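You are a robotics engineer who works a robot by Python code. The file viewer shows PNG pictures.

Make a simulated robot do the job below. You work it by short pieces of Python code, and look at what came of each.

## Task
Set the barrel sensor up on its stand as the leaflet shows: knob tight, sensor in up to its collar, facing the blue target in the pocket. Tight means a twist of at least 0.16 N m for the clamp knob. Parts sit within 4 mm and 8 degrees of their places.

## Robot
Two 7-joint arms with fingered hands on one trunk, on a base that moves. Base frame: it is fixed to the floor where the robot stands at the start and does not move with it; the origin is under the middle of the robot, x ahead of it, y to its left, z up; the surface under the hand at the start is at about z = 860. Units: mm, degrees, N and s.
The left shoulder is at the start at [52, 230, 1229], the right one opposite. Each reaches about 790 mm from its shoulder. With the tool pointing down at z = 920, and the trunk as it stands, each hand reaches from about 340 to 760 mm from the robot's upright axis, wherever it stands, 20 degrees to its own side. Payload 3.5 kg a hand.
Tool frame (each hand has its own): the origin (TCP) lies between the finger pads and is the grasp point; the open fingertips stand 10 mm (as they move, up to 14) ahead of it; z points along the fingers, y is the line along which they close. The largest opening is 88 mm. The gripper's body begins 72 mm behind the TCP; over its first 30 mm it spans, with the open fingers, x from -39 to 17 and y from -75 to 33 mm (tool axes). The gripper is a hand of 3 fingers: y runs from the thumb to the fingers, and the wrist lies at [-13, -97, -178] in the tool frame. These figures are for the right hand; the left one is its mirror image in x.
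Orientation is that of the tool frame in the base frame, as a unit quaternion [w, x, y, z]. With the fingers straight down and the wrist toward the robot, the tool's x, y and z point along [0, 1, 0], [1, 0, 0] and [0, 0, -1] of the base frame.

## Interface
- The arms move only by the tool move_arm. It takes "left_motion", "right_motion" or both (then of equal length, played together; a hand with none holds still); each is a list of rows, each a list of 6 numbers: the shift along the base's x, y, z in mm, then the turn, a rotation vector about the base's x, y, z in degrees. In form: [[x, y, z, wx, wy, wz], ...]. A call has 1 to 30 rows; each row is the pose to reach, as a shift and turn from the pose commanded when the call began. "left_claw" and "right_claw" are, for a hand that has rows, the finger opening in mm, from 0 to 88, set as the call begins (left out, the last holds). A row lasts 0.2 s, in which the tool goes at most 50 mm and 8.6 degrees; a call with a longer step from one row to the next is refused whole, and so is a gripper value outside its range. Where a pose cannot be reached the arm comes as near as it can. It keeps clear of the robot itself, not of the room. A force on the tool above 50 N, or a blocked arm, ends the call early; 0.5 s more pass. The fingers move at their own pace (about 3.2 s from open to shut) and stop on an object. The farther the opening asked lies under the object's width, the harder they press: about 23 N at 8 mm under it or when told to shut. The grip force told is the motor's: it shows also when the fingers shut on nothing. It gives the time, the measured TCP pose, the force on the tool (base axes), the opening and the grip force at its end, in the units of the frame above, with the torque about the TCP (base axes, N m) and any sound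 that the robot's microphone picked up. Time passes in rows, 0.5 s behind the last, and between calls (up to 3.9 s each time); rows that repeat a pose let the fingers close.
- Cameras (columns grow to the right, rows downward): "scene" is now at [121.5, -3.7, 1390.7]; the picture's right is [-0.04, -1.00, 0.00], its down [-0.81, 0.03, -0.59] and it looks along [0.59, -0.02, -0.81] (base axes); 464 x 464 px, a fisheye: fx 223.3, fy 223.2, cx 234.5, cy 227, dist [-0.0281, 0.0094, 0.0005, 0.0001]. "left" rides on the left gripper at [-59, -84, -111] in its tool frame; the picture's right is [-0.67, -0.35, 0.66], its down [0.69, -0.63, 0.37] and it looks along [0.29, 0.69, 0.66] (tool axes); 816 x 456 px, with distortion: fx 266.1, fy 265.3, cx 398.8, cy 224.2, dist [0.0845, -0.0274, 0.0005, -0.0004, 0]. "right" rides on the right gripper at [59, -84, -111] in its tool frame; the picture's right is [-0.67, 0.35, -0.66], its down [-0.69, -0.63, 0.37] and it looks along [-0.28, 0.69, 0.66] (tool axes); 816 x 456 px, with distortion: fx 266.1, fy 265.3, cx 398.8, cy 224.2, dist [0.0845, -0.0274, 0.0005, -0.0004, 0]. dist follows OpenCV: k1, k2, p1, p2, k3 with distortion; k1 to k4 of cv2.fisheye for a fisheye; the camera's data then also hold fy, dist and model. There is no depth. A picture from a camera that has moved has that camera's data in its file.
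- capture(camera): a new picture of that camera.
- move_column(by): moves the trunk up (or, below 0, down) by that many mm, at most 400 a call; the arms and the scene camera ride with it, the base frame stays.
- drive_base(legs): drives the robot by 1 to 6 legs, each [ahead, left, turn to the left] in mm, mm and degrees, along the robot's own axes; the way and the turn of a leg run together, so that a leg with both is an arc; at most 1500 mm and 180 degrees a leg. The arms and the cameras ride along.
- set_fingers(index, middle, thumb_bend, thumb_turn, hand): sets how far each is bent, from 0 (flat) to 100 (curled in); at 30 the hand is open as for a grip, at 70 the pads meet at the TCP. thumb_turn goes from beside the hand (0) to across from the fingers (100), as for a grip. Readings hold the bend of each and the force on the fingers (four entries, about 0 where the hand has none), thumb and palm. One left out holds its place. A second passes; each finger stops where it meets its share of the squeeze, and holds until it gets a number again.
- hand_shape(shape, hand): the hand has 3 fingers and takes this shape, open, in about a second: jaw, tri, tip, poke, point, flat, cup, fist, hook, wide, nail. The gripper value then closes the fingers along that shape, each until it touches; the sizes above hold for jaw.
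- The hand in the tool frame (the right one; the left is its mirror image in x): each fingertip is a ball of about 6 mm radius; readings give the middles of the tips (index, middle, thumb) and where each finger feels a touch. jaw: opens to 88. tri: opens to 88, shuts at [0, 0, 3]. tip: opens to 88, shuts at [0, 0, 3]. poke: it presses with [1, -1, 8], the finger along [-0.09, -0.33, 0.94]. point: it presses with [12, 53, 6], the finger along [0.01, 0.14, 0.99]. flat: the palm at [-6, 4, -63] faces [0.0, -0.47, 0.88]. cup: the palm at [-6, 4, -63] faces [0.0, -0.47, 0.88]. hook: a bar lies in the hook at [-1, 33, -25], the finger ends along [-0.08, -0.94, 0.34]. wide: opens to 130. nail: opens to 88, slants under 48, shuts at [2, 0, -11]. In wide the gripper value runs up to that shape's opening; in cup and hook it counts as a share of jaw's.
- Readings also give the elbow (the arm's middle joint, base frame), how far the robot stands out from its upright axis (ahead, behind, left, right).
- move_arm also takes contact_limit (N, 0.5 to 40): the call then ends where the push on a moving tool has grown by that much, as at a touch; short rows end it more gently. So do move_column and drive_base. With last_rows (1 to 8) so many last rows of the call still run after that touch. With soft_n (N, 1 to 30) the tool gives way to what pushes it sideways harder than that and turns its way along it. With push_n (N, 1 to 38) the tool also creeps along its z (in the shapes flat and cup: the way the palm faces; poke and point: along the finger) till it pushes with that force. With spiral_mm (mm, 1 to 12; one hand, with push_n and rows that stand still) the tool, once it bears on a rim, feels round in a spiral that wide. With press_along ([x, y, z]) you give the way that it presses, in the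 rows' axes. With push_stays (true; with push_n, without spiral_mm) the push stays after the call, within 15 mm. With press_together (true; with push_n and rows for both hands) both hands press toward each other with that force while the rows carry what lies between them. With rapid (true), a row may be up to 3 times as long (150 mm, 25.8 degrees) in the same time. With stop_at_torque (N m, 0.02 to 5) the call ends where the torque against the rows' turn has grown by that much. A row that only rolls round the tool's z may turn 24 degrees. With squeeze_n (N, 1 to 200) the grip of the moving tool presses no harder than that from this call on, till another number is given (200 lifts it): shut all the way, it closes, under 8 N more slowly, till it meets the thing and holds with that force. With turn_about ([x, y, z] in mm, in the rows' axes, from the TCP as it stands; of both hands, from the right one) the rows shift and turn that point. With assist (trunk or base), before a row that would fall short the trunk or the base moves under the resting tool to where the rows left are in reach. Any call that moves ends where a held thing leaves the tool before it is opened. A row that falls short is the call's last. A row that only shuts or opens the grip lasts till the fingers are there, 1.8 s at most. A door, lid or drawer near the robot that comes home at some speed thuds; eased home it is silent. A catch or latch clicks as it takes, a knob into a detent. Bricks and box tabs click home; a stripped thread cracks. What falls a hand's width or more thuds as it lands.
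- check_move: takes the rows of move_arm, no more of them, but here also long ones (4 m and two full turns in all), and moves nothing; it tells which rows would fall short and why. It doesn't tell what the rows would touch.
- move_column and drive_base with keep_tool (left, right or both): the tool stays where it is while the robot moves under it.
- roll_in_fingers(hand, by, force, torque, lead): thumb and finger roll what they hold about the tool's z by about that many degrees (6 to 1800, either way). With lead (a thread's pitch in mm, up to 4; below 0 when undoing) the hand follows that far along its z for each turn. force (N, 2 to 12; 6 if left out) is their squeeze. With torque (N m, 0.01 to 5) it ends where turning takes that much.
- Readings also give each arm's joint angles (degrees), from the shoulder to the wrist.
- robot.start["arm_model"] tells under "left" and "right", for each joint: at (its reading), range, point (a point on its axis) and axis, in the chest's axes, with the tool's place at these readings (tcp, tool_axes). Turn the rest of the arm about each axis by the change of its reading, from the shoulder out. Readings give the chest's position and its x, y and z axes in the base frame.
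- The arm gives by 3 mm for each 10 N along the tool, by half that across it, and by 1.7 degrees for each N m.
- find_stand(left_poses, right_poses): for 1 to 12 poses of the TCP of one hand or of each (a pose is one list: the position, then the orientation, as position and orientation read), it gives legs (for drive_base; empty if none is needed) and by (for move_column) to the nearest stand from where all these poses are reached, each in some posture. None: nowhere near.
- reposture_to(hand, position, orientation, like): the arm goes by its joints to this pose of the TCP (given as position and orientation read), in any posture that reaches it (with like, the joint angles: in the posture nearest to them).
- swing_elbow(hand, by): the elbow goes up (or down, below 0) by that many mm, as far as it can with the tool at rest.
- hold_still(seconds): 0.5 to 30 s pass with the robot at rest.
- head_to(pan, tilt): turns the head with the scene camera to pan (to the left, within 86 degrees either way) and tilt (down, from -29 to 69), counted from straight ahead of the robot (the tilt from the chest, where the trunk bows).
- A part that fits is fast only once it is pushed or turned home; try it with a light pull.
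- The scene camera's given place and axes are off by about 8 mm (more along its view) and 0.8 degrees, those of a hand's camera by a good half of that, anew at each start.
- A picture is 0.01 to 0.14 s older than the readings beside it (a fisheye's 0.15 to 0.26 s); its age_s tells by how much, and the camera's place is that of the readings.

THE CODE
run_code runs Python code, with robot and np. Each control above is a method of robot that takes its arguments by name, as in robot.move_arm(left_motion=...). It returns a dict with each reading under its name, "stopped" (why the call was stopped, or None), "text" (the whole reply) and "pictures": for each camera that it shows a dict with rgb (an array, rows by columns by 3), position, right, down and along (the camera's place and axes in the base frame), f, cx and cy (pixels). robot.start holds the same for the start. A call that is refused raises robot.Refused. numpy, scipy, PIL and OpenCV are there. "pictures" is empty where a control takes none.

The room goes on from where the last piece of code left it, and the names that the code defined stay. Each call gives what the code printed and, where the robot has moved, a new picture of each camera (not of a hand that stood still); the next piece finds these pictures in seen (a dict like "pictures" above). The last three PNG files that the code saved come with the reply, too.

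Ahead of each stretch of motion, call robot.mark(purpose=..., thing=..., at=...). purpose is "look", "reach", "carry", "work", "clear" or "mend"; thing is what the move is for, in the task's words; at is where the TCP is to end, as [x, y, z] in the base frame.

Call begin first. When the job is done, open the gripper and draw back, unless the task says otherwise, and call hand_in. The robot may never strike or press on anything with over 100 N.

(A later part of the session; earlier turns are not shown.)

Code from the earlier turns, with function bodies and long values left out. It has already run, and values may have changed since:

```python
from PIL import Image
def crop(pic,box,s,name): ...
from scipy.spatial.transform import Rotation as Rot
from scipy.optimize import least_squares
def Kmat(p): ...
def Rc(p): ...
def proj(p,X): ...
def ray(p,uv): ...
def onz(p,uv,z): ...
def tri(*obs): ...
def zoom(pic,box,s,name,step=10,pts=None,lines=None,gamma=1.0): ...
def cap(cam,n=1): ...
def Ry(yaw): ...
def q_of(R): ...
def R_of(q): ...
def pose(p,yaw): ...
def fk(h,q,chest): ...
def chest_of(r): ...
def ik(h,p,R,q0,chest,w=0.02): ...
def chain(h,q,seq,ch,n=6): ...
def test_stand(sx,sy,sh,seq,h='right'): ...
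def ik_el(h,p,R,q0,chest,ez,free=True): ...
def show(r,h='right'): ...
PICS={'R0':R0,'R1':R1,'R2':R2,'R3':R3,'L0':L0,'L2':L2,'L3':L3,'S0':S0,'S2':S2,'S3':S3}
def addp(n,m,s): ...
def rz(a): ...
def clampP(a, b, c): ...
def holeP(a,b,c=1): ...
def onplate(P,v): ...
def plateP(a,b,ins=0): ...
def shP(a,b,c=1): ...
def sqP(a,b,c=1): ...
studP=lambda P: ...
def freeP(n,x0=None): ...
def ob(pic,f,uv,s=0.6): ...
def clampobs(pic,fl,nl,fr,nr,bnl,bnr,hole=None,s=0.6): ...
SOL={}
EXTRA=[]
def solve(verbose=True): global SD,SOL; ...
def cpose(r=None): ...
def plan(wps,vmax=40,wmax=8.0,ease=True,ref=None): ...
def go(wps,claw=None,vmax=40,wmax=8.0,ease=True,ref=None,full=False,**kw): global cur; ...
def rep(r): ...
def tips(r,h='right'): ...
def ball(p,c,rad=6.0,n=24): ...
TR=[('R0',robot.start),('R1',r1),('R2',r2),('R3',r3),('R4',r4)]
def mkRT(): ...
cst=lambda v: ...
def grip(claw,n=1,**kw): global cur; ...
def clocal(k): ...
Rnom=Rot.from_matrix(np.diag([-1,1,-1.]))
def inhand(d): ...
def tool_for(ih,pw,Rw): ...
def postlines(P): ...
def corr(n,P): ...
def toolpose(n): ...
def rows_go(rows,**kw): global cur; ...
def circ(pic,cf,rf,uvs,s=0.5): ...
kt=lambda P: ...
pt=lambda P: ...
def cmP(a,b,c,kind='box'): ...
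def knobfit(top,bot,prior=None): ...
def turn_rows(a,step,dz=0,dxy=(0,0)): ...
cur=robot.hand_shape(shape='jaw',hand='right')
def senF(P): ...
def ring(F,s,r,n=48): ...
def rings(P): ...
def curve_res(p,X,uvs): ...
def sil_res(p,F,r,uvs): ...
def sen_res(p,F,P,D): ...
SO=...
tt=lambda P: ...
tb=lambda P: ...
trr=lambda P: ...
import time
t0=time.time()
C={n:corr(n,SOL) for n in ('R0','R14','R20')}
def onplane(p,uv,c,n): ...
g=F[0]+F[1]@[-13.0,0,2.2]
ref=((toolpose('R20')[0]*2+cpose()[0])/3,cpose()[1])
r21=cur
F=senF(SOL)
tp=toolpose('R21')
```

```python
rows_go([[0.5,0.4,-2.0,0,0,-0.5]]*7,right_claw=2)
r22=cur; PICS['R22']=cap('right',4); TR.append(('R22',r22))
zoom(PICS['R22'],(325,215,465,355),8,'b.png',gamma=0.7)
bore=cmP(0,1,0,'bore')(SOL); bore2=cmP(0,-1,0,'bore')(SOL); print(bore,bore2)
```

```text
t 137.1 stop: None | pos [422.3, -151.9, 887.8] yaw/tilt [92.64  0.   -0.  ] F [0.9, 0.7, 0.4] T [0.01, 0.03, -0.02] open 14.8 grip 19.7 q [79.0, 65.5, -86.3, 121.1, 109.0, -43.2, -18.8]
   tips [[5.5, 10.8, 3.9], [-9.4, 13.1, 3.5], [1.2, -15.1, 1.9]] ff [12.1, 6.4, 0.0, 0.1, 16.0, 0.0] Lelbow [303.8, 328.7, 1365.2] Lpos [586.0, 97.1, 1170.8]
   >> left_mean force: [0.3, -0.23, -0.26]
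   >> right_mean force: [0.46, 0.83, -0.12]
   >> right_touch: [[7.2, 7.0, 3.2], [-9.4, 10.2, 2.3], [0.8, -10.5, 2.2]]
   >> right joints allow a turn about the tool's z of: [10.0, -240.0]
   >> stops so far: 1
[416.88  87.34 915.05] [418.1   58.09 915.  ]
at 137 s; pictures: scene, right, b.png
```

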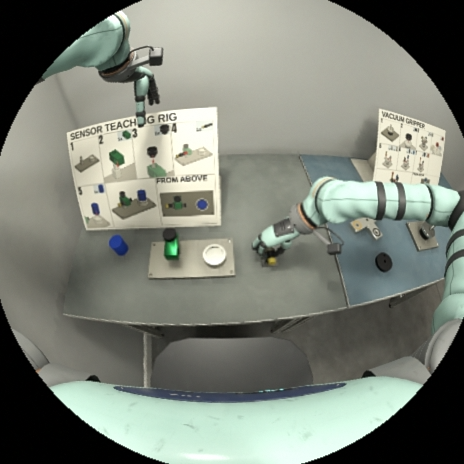

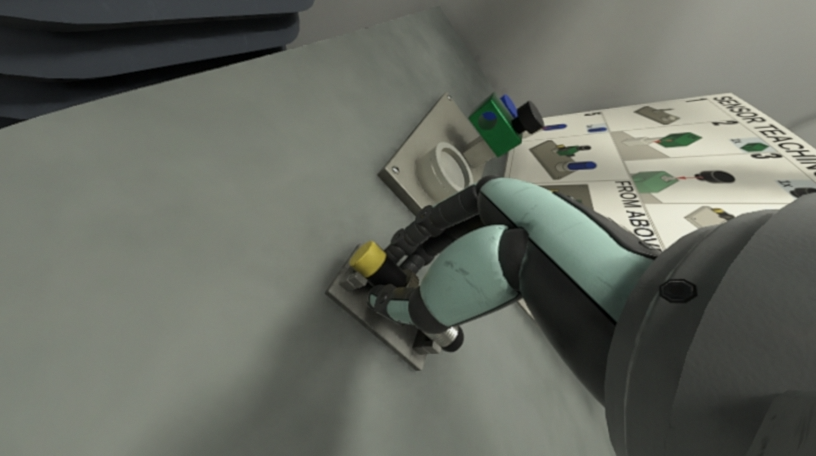

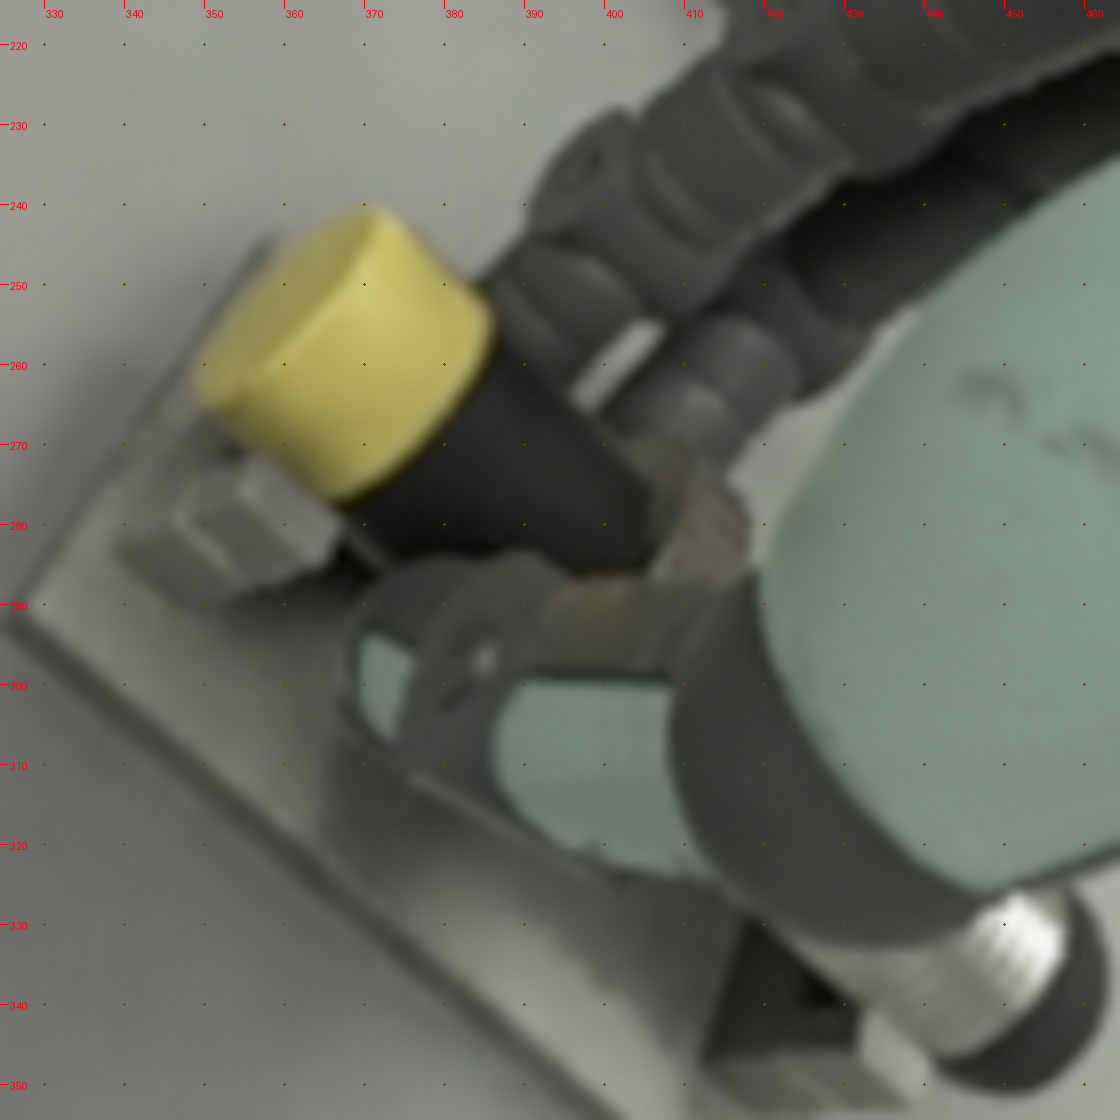

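```python
ax=np.array([np.sin(np.radians(2.3)),-np.cos(np.radians(2.3)),0])
pre=bore-ax*(47+13+13)+[0,0,4]
W=[((421,-150,920),92),((415,-40,982),66),((412,85,985),30),((413,158,960),5),(pre,2.3)]
rows=plan(W,vmax=36); print(len(rows))
c=robot.check_move(right_motion=rows)['text']; print(c)
if c.startswith('every'):
    robot.mark(purpose='carry',thing='barrel sensor',at=[float(v) for v in pre])
    go(W,vmax=36,claw=2)
    r23=cur; PICS['R23']=cap('right',4); TR.append(('R23',r23)); PICS['S23']=cap('scene',3)
    zoom(PICS['R23'],(325,215,525,415),6,'b.png',gamma=0.7)
```

```text
20
every row is in reach
right fingertips at the last pose, as now bent (base frame): [[423.0, 167.0, 915.0], [427.0, 152.0, 915.0], [398.0, 161.0, 916.0]]
t 142.6 stop: None | pos [414.5, 163.0, 918.7] yaw/tilt [ 2.59 -0.33 -0.15] F [0.3, 0.5, -0.4] T [0.0, -0.04, 0.03] open 13.9 grip 16.2 q [104.9, -5.9, -85.7, 82.2, 90.0, -106.9, 145.0]
   tips [[5.2, 9.8, 3.4], [-10.4, 12.0, 3.1], [2.6, -15.5, 2.3]] ff [9.2, 4.7, 0.0, 0.1, 14.2, 0.1] Lelbow [304.8, 329.7, 1360.1] Lpos [585.4, 97.2, 1170.0]
   >> right_touch: [[6.2, 7.0, 3.1], [-10.0, 9.0, 2.9], [2.5, -11.2, 1.5]]
   >> right joints allow a turn about the tool's z of: [0.0, -150.0]
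   >> stops so far: 1
at 143 s; pictures: scene, right, b.png
```

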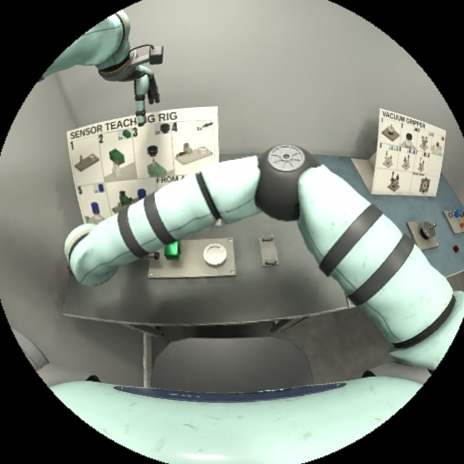

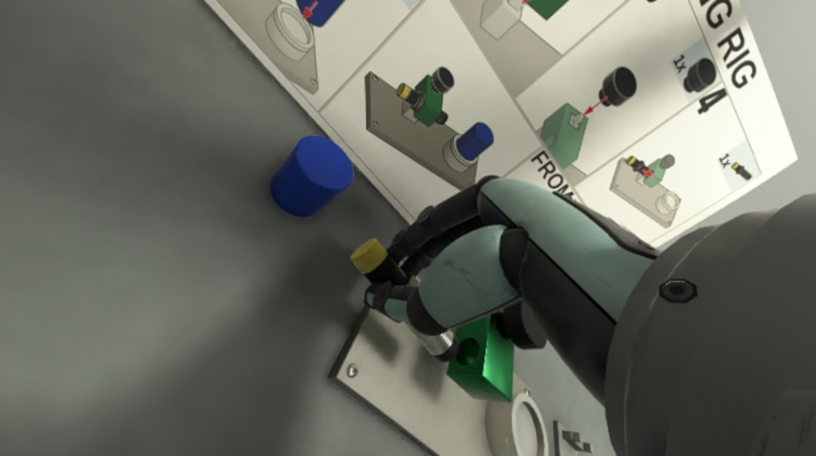

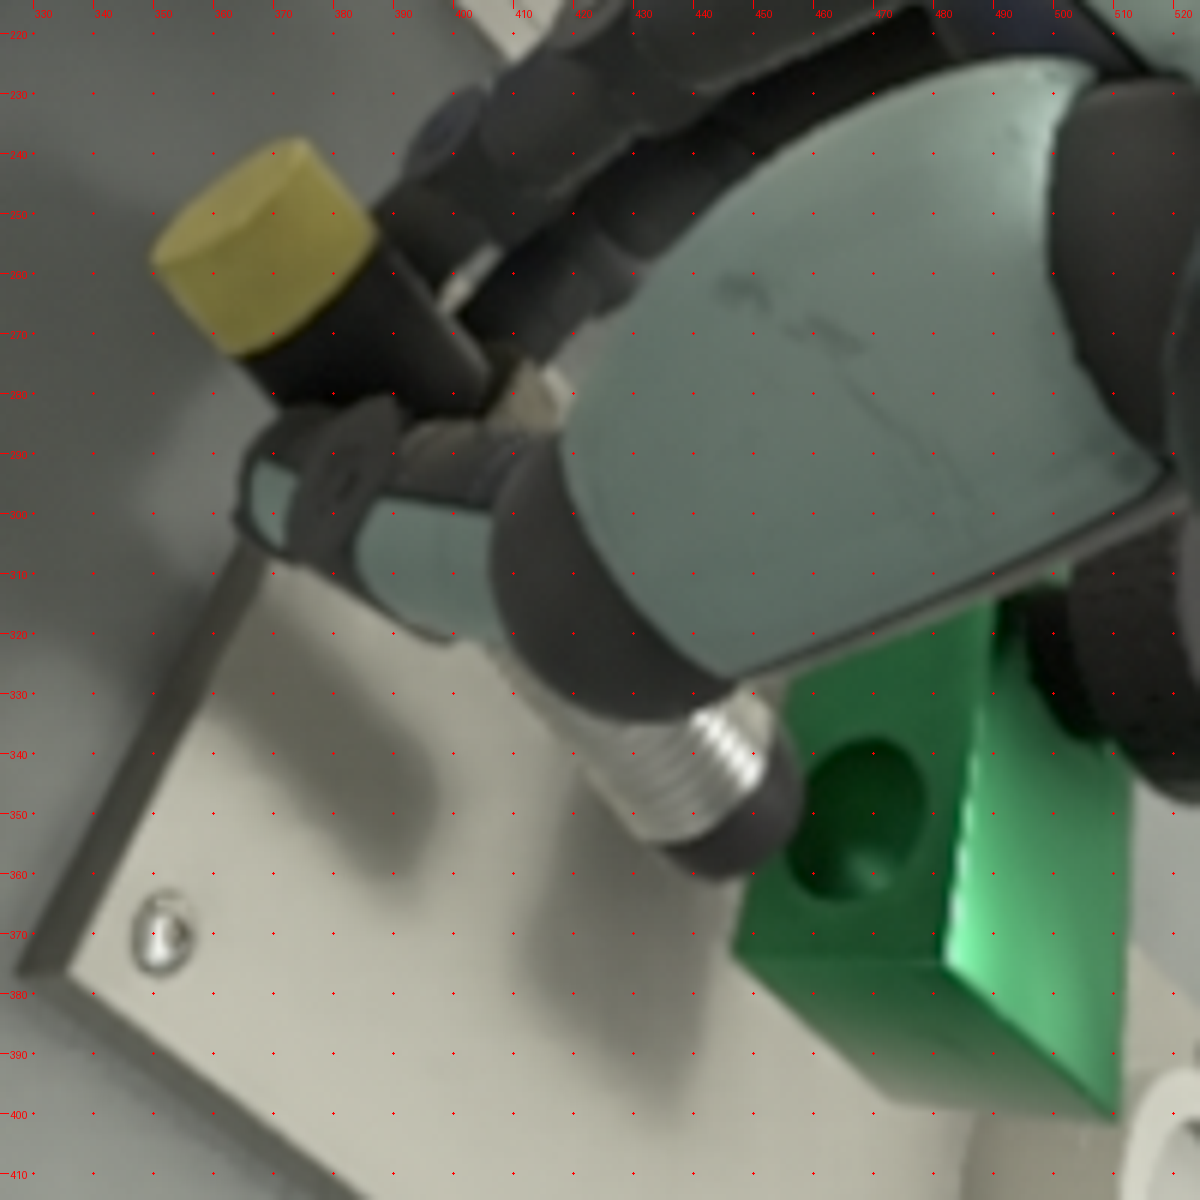

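```python
PICS['R23']=cap('right',10)
zoom(PICS['R23'],(342,230,427,300),14,'a.png',gamma=0.55,step=5)
zoom(PICS['R23'],(400,315,490,380),14,'b.png',gamma=0.7,step=5)
def senfit(p,D,x0=None,pri=None):
    def FF(x): return x[:3],(Rot.from_euler('zy',[x[3],x[4]],degrees=True)*Rnom).as_matrix()
    def f(x):
        o=sen_res(p,FF(x),SOL,D)/0.5
        if pri is not None:
            c,M=FF(x); m=c+M[:,0]*(-14); o=np.r_[o,(m[1]-pri[0])/pri[1]]
        return o
    s=least_squares(f,x0 or [-13,-2,2.5,5,0],loss='soft_l1',f_scale=1.5); c,M=FF(s.x)
    print('collar',s.x,'sd',np.sqrt(np.diag(np.linalg.inv(s.jac.T@s.jac))),'tip',c+M[:,0]*SOL['sdim'][7],'rms',np.sqrt((s.fun**2).mean())*0.5)
    return c,M
mkRT()
D22={'tail':[(348.7,262),(352,255.3),(358,248.3),(365,242.5),(371.3,239.8),(368.5,249),(361.5,257.3)],'yb':[(386.3,255),(383.5,261.7),(377.5,269.5),(370,275.7)],'cf':[(418.4,281)],'Sy':[(377,243.3),(383,249.4),(357,271)],'Sk':[(397,265)],'Sc':[(416,275.5)],'Sb':[(434,340.3),(440,345.3)],'tip':[(461.7,329),(463,337),(460.7,344),(456,349.3),(450,351.3),(445,349.8)]}
senfit(corr('RT',SOL),D22,pri=(-1.7,0.4))
print(toolpose('R22')[1].inv().apply(senF(SOL)[0]-toolpose('R22')[0]))
```

```text
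collar [-12.59  -1.44   2.8    0.38   0.31] sd [0.24 0.3  0.4  0.27 0.33] tip [-59.56  -1.76   3.06] rms 0.3239254213403195
[-11.05  -0.54   2.42]
at 143 s; pictures: a.png, b.png
```

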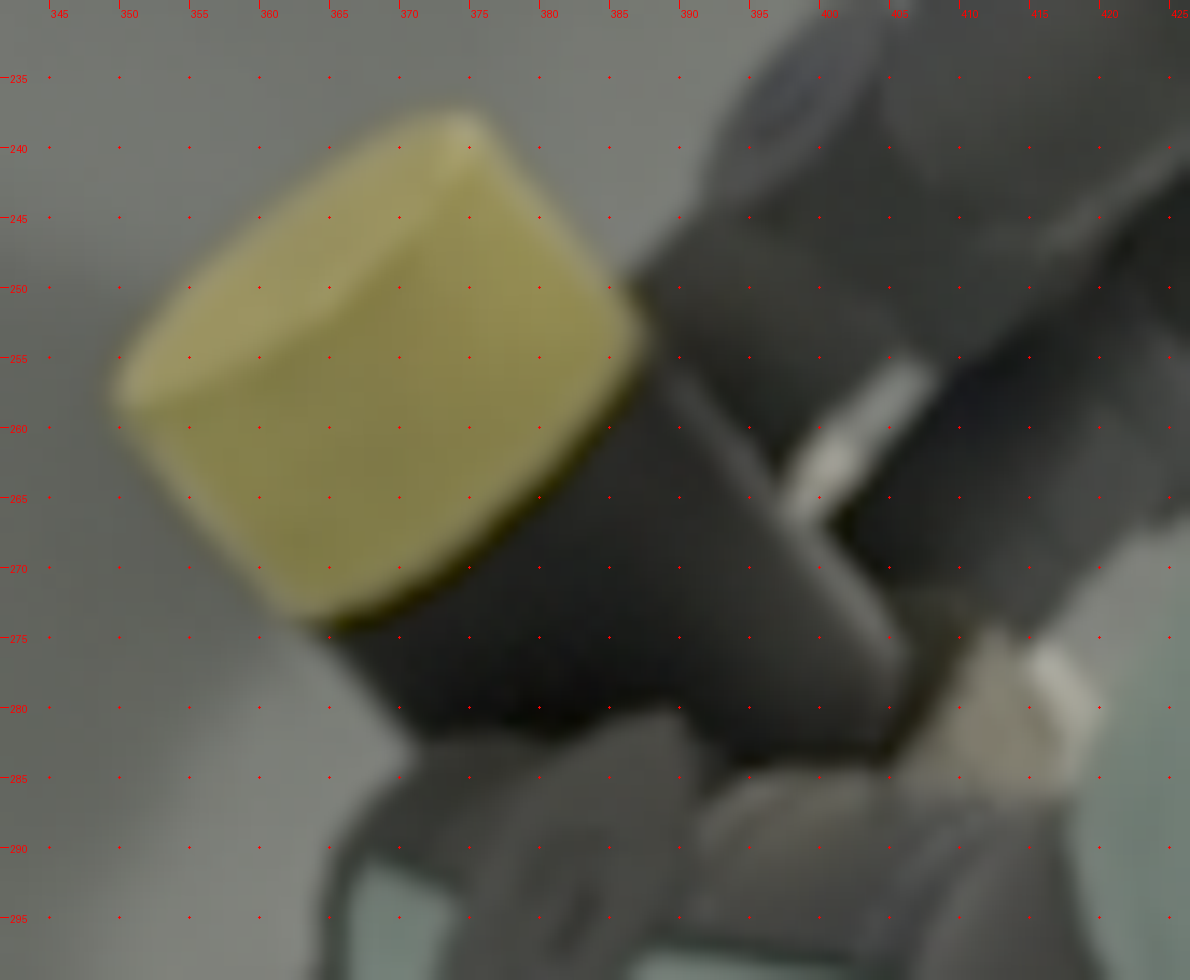

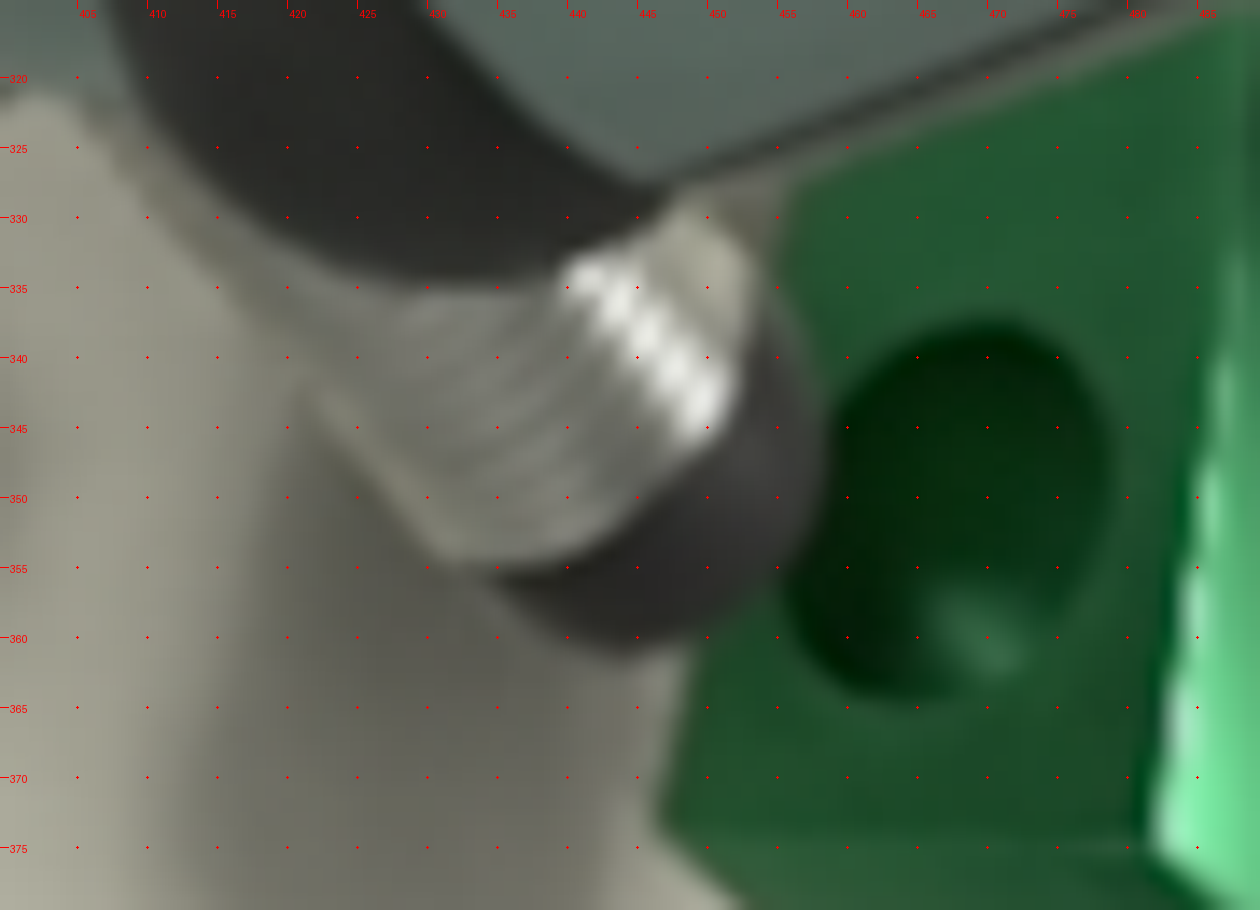

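```python
for f,uv in [(cmP(-1,1,1),(481.6,375)),(cmP(-1,1,0),(446,373.8)),(cmP(-1,-1,1),(510.8,401.7)),(cmP(-1,-1,0),(472.5,398)),(plateP(-1,1,1),(352,370)),(plateP(-1,1),(335.3,377)),(lambda P:plateP(-1,1)(P)-[0,0,P['pdim'][2]],(327,376.7))]: ob('R23',f,uv,.6)
addp('rbore',9,2)
def boreF(P):
    a=cmP(0,1,0,'bore')(P); return a,rz(P['plate'][2]+P['cm'][5]-90)
BO={'R23':[(470,337),(475,339),(478.2,343.5),(479,349),(477.5,355.5),(468,364),(463,364.8),(458.5,363),(455.5,358),(460,342.7),(465,338.5)],
'R14':[(330.5,309.5),(333,314),(332,322),(328,332),(322.5,340.3),(318.5,342.7),(315.7,338),(316.6,329),(320.5,319.5),(326,312)]}
for n in BO: EXTRA.append(lambda P,n=n: curve_res(corr(n,P),ring(boreF(P),0,P['rbore'][0]),BO[n])/0.6)
solve(False)
print(SOL['rbore'],boreF(SOL)[0],SOL['cm'],SOL['plate'])
D23={'tail':[(349.3,257),(352,251.7),(357,246.5),(364,241),(370,237.6),(374,237),(372,245),(365,252),(357,256.6)],'yb':[(387.7,254),(385,259),(380,264.7),(374,269.8),(368,273.2),(364,274.2)],'kc':[(406.7,277),(404.5,283)],'cr':[(410.3,276.5),(406,283.5)],'Sy':[(379,241.3),(384,247.7),(352.5,263),(358.5,270.5)],'Sk':[(366,277.3),(370,282),(397.5,265.7),(392,258),(403,271.5)],'Sb':[(408,327),(414,335.3),(423,346),(430,354),(452,332)],'tip':[(457.7,341.5),(458.7,346.5),(457,353),(453.5,357.7),(449,360.6),(444,361.7),(439,360.2)]}
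cS,MS=senfit(corr('RT',SOL),D23,pri=(-2.2,0.4))
tp=toolpose('R23'); print(tp[0],cpose()[0])
tipW=tp[0]+tp[1].apply(cS+MS[:,0]*SOL['sdim'][7]); dW=tp[1].apply(MS[:,0]); B=boreF(SOL)
print('tip in bore frame',B[1].T@(tipW-B[0]),'dir',np.degrees(B[1].T@dW))
for t in r23['right_fingertips']: v=MS.T@(np.array(t)-cS); print(v)
zoom(corr('RT',SOL)|{'rgb':PICS['R23']['rgb']},(340,225,490,375),8,'a.png',gamma=0.6,lines=[ring((cS,MS),*v) for v in rings(SOL).values()])
```

```text
[9.08] [416.86  87.61 914.89] [ 0.25 -0.17  0.2   0.13 -1.04  0.15] [423.59  38.32   2.28]
collar [-10.79  -4.69   1.42   6.44   2.92] sd [0.25 0.3  0.4  0.29 0.32] tip [-57.39  -9.96   3.8 ] rms 0.7040059326679694
[413.51 162.84 918.85] [414.5 163.  918.7]
tip in bore frame [-17.87  -9.88   0.23] dir [56.89 -6.2  -2.81]
[-17.39  12.62  -2.79]
[-2.18 16.55 -1.69]
[-12.03 -12.23  -1.56]
at 143 s; pictures: a.png
```

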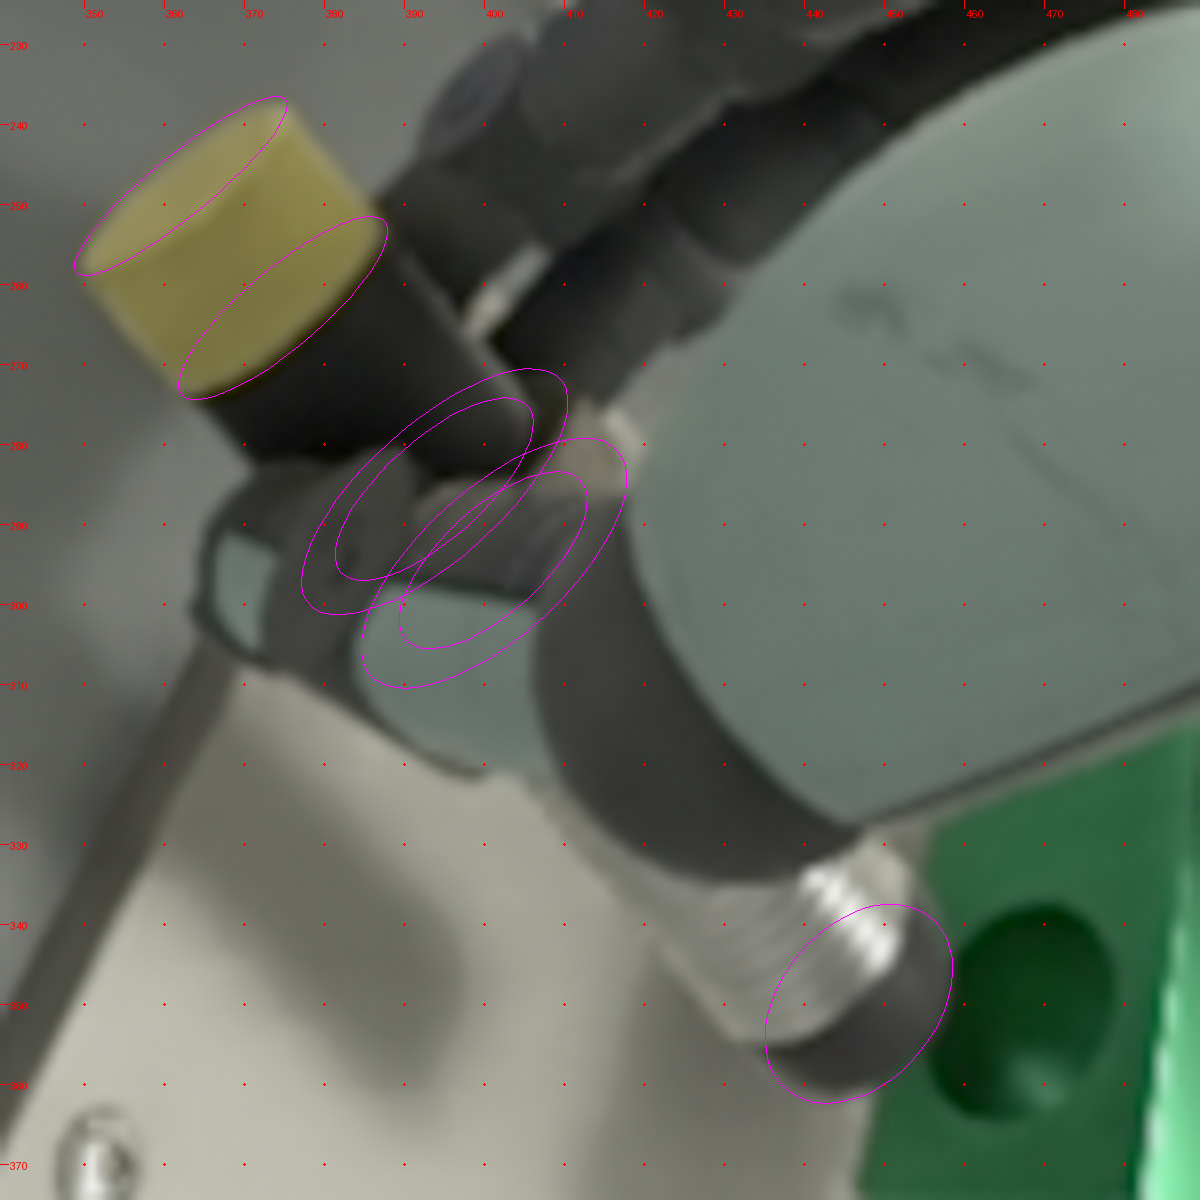

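```python
addp('sdim',[8.8,11.7,8.7,9,7,24.5,36,47,8,41],[1,1,1,1,1,2,2,2,1,3])
def rings(P):
    rb,rc,rk,ry,tc,syb,stl,stp,rt,smb=P['sdim']
    return {'tip':(stp,rt),'cf':(0,rc),'cr':(-tc,rc),'kc':(-tc,rk),'yb':(-syb,ry),'tail':(-stl,ry),'bc':(0,rb),'mb':(smb,rb)}
SO['R14']['mb']=[(499,344.5),(504,344.3),(508.5,345.3)]; SO['R14']['Sb']=[(510.9,347),(512,360),(514.4,380),(496.4,360),(498.1,380)]
SO['R20']['mb']=[(416,345.5),(411,349.5)]
SO['R0']['mb']=[(245,264.3),(250,266)]
D22['mb']=[(457.8,328),(457.3,334),(453.3,340.3),(448,345.2),(443,346.7)]; D22['tip']=D22['tip'][1:]
D23['mb']=[(453.2,336),(451.8,343),(448,348),(443,352.5),(437,355.2)]
addp('s22',[-12.5,-1.4,2.7,0.2,0],[2,.6,.5,.4,.4]); addp('s23',[-11,-4,2,6,2],[3,3,3,5,5])
def FFx(x): return x[:3],(Rot.from_euler('zy',[x[3],x[4]],degrees=True)*Rnom).as_matrix()
EXTRA.append(lambda P: sen_res(corr('RT',P),FFx(P['s22']),P,D22)/0.5)
EXTRA.append(lambda P: sen_res(corr('RT',P),FFx(P['s23']),P,D23)/0.5)
def midy(x): c,M=FFx(x); return (c-14*M[:,0])[1]
EXTRA.append(lambda P: np.array([(midy(P['s23'])+2.2)/0.5,(midy(P['s22'])+1.7)/0.5]))
solve(False)
for k in ('sen','sdim','s22','s23','rbore','camR'): print(k,SOL[k],SD[k])
cS,MS=FFx(SOL['s23']); tp=toolpose('R23'); print(tp[0])
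tipW=tp[0]+tp[1].apply(cS+MS[:,0]*SOL['sdim'][7]); dW=tp[1].apply(MS[:,0]); B=boreF(SOL)
print('tip in bore frame',B[1].T@(tipW-B[0]),'dir',np.degrees(B[1].T@dW))
print(sen_res(corr('RT',SOL),FFx(SOL['s23']),SOL,D23))
```

```text
sen [ 434.22 -150.5   884.93    2.42] [0.38 0.38 0.6  0.24]
sdim [ 8.89 11.7   8.76  9.15  7.11 24.66 35.72 47.22  8.07 40.44] [0.12 0.14 0.09 0.09 0.21 0.22 0.22 0.29 0.19 0.28]
s22 [-12.48  -1.38   2.68   0.35   0.15] [0.36 0.28 0.36 0.23 0.26]
s23 [-10.84  -4.45   1.62   6.24   3.02] [0.4  0.36 0.51 0.3  0.34]
rbore [9.08] [0.11]
camR [-0.53 -1.9  -4.72 -0.13  0.22 -0.04] [0.41 0.41 0.49 0.09 0.08 0.08]
[413.42 162.88 918.84]
tip in bore frame [-17.57  -9.63   0.03] dir [56.91 -6.01 -2.92]
[ 0.3  -0.45 -0.57 -0.5  -0.3   0.44 -0.77 -1.07 -0.16  0.16  0.2   0.09
 -0.06  0.05  0.23 -0.53 -0.34 -0.07  0.83  0.01 -0.13  0.02  0.36 -0.06
 -0.03 -0.28  0.26  0.3   0.09  0.85  0.9   0.73  0.27 -0.29 -0.4  -0.66
 -0.69 -0.31  0.15  0.5  -0.04  0.17  0.76  0.62  0.12]
at 143 s; pictures: none, as the robot has not moved
```

```python
def align_rows(tipW,dW,s_to,n):
    B=boreF(SOL); sh=B[0]+B[1][:,0]*s_to-tipW
    w=np.cross(dW,B[1][:,0]); w=np.degrees(np.arcsin(np.linalg.norm(w)))*w/np.linalg.norm(w)
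    return [np.r_[sh,w]*u for u in np.sin(np.linspace(0,np.pi/2,n+1)[1:])]
rows=align_rows(tipW,dW,-4,4); print(rows[-1])
robot.mark(purpose='carry',thing='barrel sensor',at=[419,150,916])
rows_go(rows,turn_about=[float(v) for v in tipW-tp[0]])
r24=cur; PICS['R24']=cap('right',10); TR.append(('R24',r24))
zoom(PICS['R24'],(342,230,427,300),14,'a.png',gamma=0.55,step=5)
zoom(PICS['R24'],(400,315,490,380),14,'b.png',gamma=0.7,step=5)
zoom(PICS['R24'],(295,280,525,430),6,'c.png',gamma=0.7)
```

```text
[ 10.2  -13.14  -0.03  -2.92  -0.12   6.02]
t 143.8 stop: None | pos [417.2, 147.8, 915.7] yaw/tilt [ 8.43 -0.12 -2.67] F [-0.7, -0.3, -0.3] T [0.01, 0.02, 0.0] open 13.9 grip 16.5 q [106.4, -2.9, -88.5, 85.7, 89.2, -101.8, 138.6]
   tips [[5.3, 8.6, 3.2], [-9.1, 13.5, 3.6], [0.0, -14.8, 2.5]] ff [7.8, 6.0, 0.0, 0.0, 14.1, 0.0] Lelbow [305.6, 328.1, 1362.2] Lpos [585.2, 97.3, 1170.1]
   >> right_touch: [[4.9, 6.0, 3.0], [-8.9, 9.4, 2.1], [0.3, -12.0, 2.0]]
   >> right joints allow a turn about the tool's z of: [0.0, -140.0]
   >> stops so far: 1
at 144 s; pictures: scene, right, a.png, b.png, c.png
```

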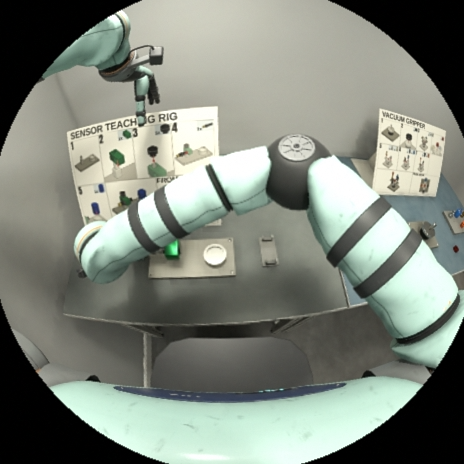

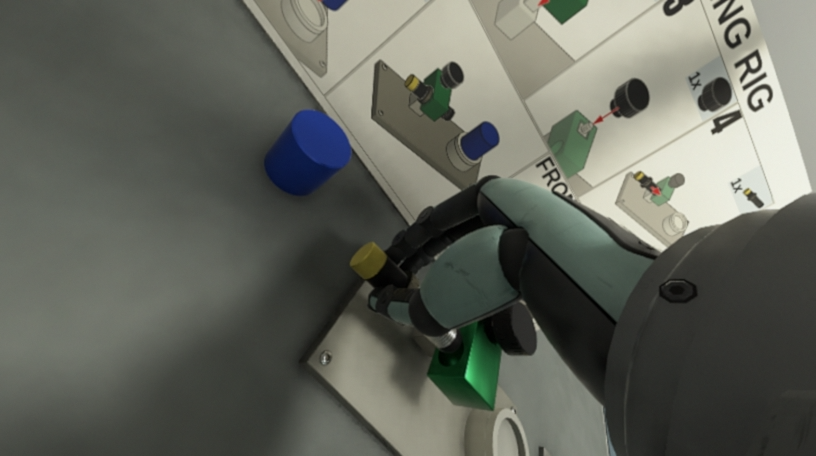

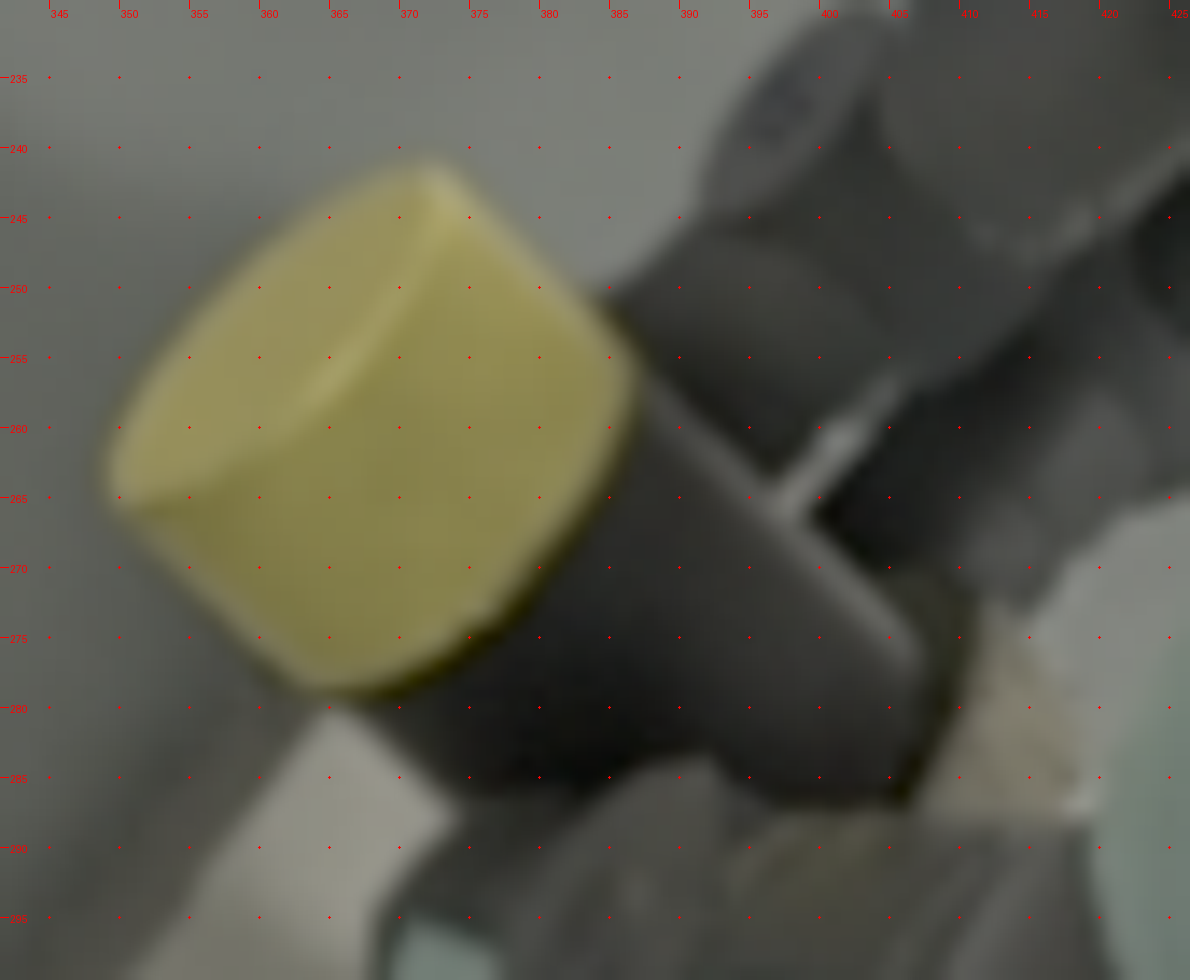

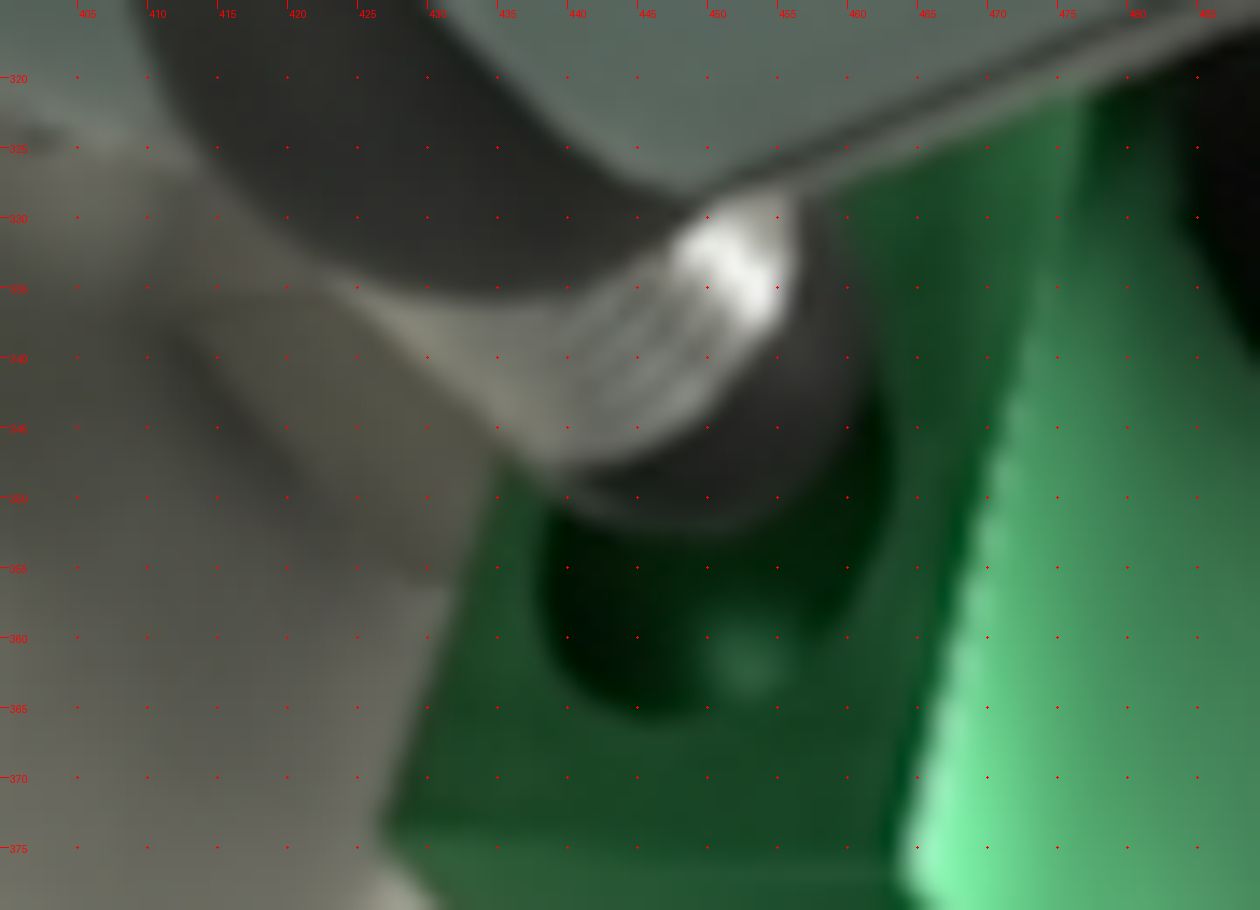

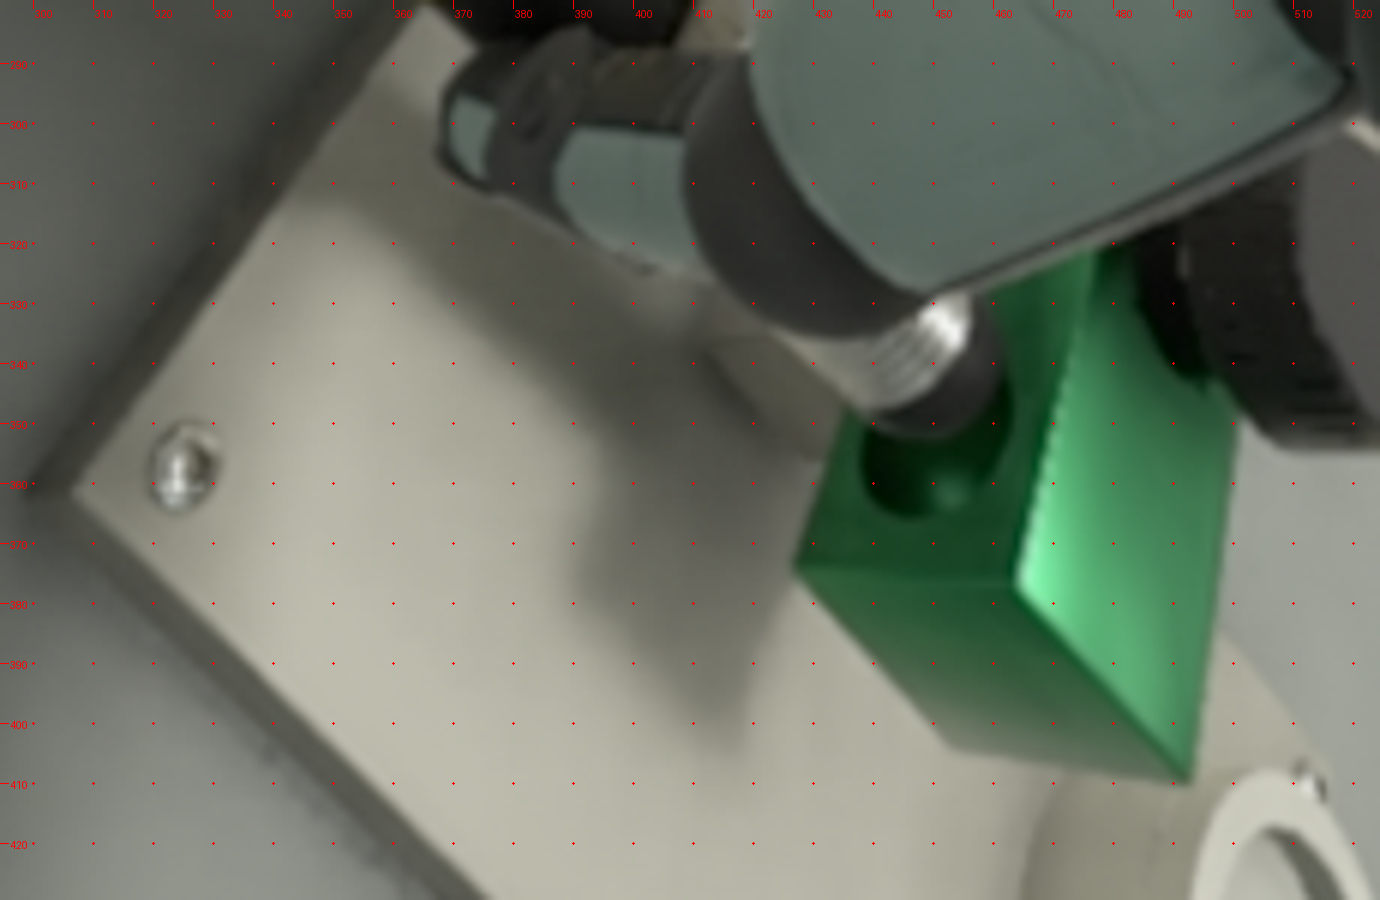

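```python
mkRT()
for f,uv in [(cmP(-1,1,1),(463.5,377.3)),(cmP(-1,1,0),(426.3,374)),(cmP(-1,-1,1),(493.3,410.3)),(cmP(-1,-1,0),(452.8,404.3)),(plateP(-1,1,1),(325,357.3)),(plateP(-1,1),(306.3,361.3))]: ob('R24',f,uv,.6)
BO['R24']=[(463.4,348),(462.3,354),(459,360),(450,365.4),(446,365.9),(441,363.8),(438,358),(438.3,352)]
EXTRA.append(lambda P: curve_res(corr('R24',P),ring(boreF(P),0,P['rbore'][0]),BO['R24'])/0.6)
D24={'tail':[(348.8,263),(351,257),(356,250.3),(362,244.8),(368,241.3),(372,240.6),(371,249),(365,257.3),(357,263.3)],'yb':[(386.9,257),(385,263),(381,269.5),(375,275.3),(369,278.6),(365,279.2)],'kc':[(407.5,279),(405.8,285)],'cr':[(411.2,276.5),(407,286.5)],'Sy':[(377,244.3),(382,249.7),(353,269.5),(359,275.7)],'Sk':[(368,281.3),(372,285),(397.5,264.7),(391,258.7),(403,270.3)],'Sb':[(425,337),(430,341.5),(435,346)],'tip':[(462,339),(460.3,345),(456,350.3),(452,352.7),(448,353),(444,352.5)],'mb':[(456.4,331),(455.3,337),(451.5,342.5),(446.5,346.2),(441,347.9)]}
addp('s24',[-12,-2,2,0,2],[3,3,3,5,5])
EXTRA.append(lambda P: np.r_[sen_res(corr('RT',P),FFx(P['s24']),P,D24)/0.5,(midy(P['s24'])+2.4)/0.5])
solve(False)
def status(n,key):
    cS,MS=FFx(SOL[key]); tp=toolpose(n); tipW=tp[0]+tp[1].apply(cS+MS[:,0]*SOL['sdim'][7]); dW=tp[1].apply(MS[:,0]); B=boreF(SOL)
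    print(key,SOL[key],'tcp',tp[0],'tip in bore frame',B[1].T@(tipW-B[0]),'dir',np.degrees(B[1].T@dW)); return tp,tipW,dW
status('R23','s23'); tp,tipW,dW=status('R24','s24')
ims=[zoom(PICS['R24'],(340,230,480,370),4,None,gamma=0.6)]
for i in range(2):
    cur=robot.hold_still(seconds=0.5); rep(cur); p=cap('right',3); ims.append(zoom(p,(340,230,480,370),4,None,gamma=0.6))
Image.fromarray(np.hstack([np.array(i) for i in ims])).save('a.png')
```

```text
s23 [-10.92  -4.28   1.75   6.21   3.07] tcp [413.21 162.95 919.15] tip in bore frame [-17.65  -9.54   0.04] dir [56.89 -6.15 -2.97]
s24 [-12.31  -2.92   1.88  -0.22   2.74] tcp [417.1  148.66 915.41] tip in bore frame [-1.44  6.32 -0.81] dir [56.98  6.   -0.03]
t 144.3 stop: None | pos [417.2, 147.9, 916.0] yaw/tilt [ 8.83 -0.55 -2.88] F [0.4, 0.7, -0.5] T [-0.02, 0.02, 0.0] open 13.5 grip 16.3 q [106.5, -2.9, -88.6, 85.9, 88.8, -101.8, 138.5]
   tips [[5.6, 10.1, 3.1], [-9.1, 13.5, 3.6], [0.0, -14.8, 2.5]] ff [7.7, 6.0, 0.0, 0.1, 13.9, 0.1] Lelbow [302.0, 329.4, 1364.1] Lpos [585.4, 97.1, 1170.0]
   >> left_mean force: [0.14, -0.09, 0.37]
   >> right_mean force: [-0.29, 0.0, -0.53]
   >> right_touch: [[5.1, 5.9, 3.6], [-8.4, 9.0, 2.6], [0.1, -12.0, 2.3]]
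   >> stops so far: 1
t 144.8 stop: None | pos [417.5, 148.0, 916.1] yaw/tilt [ 8.59 -0.29 -2.82] F [-1.2, 0.8, -0.7] T [0.04, -0.05, 0.0] open 13.5 grip 16.1 q [106.4, -2.9, -88.5, 85.7, 89.0, -101.8, 138.3]
   tips [[5.6, 10.1, 3.1], [-9.1, 13.5, 3.6], [0.0, -14.8, 2.5]] ff [7.6, 5.9, 0.1, 0.0, 13.8, 0.0] Lelbow [302.0, 329.4, 1364.1] Lpos [585.4, 97.1, 1170.0]
   >> left_mean force: [-0.16, 0.12, 0.3]
   >> right_mean force: [0.23, -0.21, -0.77]
   >> right_touch: [[4.7, 5.7, 2.7], [-9.3, 8.4, 3.7], [0.5, -11.4, 1.9]]
   >> stops so far: 1
at 145 s; pictures: scene, a.png
```

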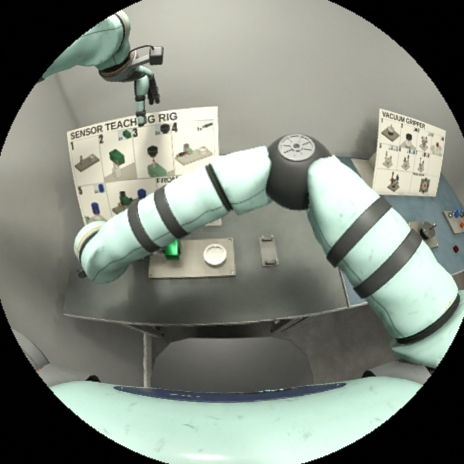

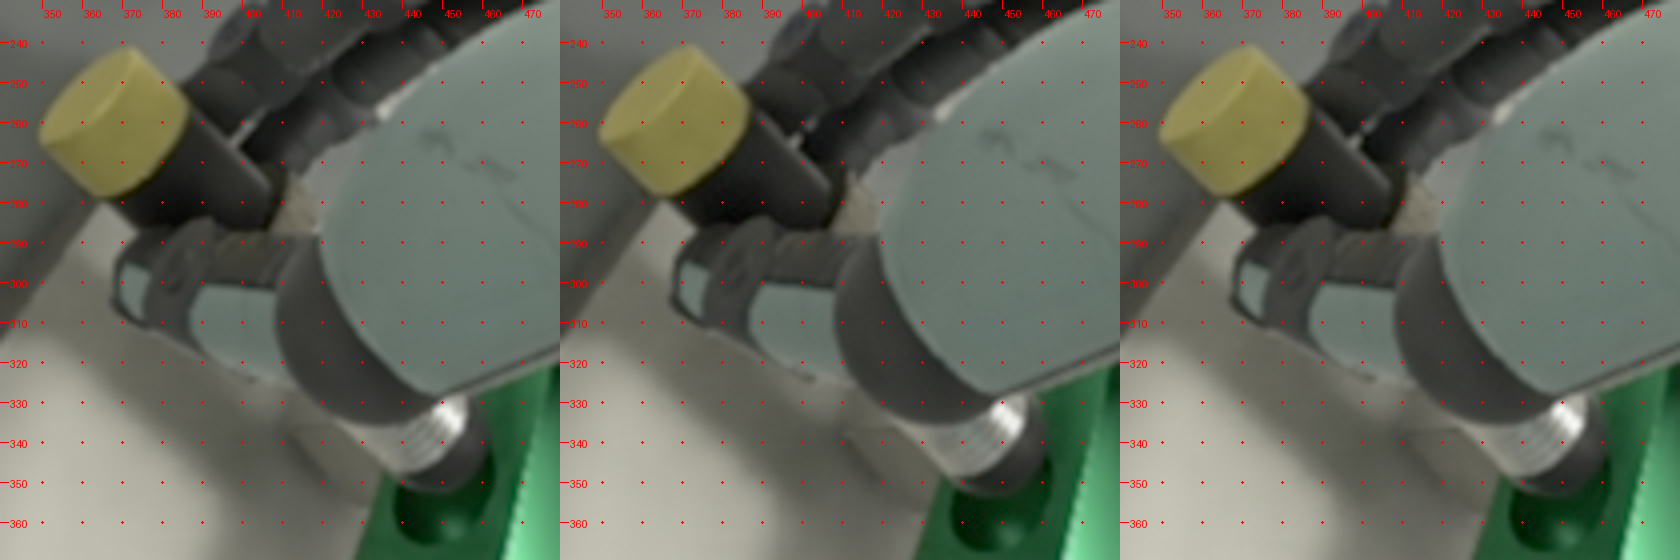

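```python
rows=align_rows(tipW+[-0.5,0,0],dW+[-0.008,0,0],-2.5,5); print(rows[-1])
rows=[rows[-1]*u for u in (0.1,0.3,0.55,0.8,0.95,1)]
rows_go(rows,turn_about=[float(v) for v in tipW-tp[0]])
r25=cur; PICS['R25']=cap('right',8); TR.append(('R25',r25))
zoom(PICS['R25'],(342,230,427,300),14,'a.png',gamma=0.55,step=5)
zoom(PICS['R25'],(400,315,490,380),14,'b.png',gamma=0.7,step=5)
zoom(PICS['R25'],(295,280,525,430),6,'c.png',gamma=0.7)
```

```text
[-5.86  0.77  0.81 -0.03 -0.   -5.55]
t 146.1 stop: None | pos [417.3, 148.2, 916.1] yaw/tilt [ 3.16 -0.08 -3.08] F [-0.4, 0.5, -0.8] T [0.0, 0.0, 0.0] open 13.5 grip 16.2 q [107.9, -4.8, -89.0, 83.0, 93.1, -104.6, 143.6]
   tips [[5.6, 10.1, 3.1], [-9.1, 13.5, 3.6], [0.0, -14.8, 2.5]] ff [7.7, 5.9, 0.0, 0.1, 13.8, 0.0] Lelbow [302.0, 329.4, 1364.1] Lpos [585.4, 97.1, 1170.1]
   >> right_touch: [[4.9, 5.4, 3.5], [-8.8, 9.1, 3.2], [0.3, -12.3, 1.9]]
   >> right joints allow a turn about the tool's z of: [0.0, -150.0]
   >> stops so far: 1
at 146 s; pictures: scene, right, a.png, b.png, c.png
```

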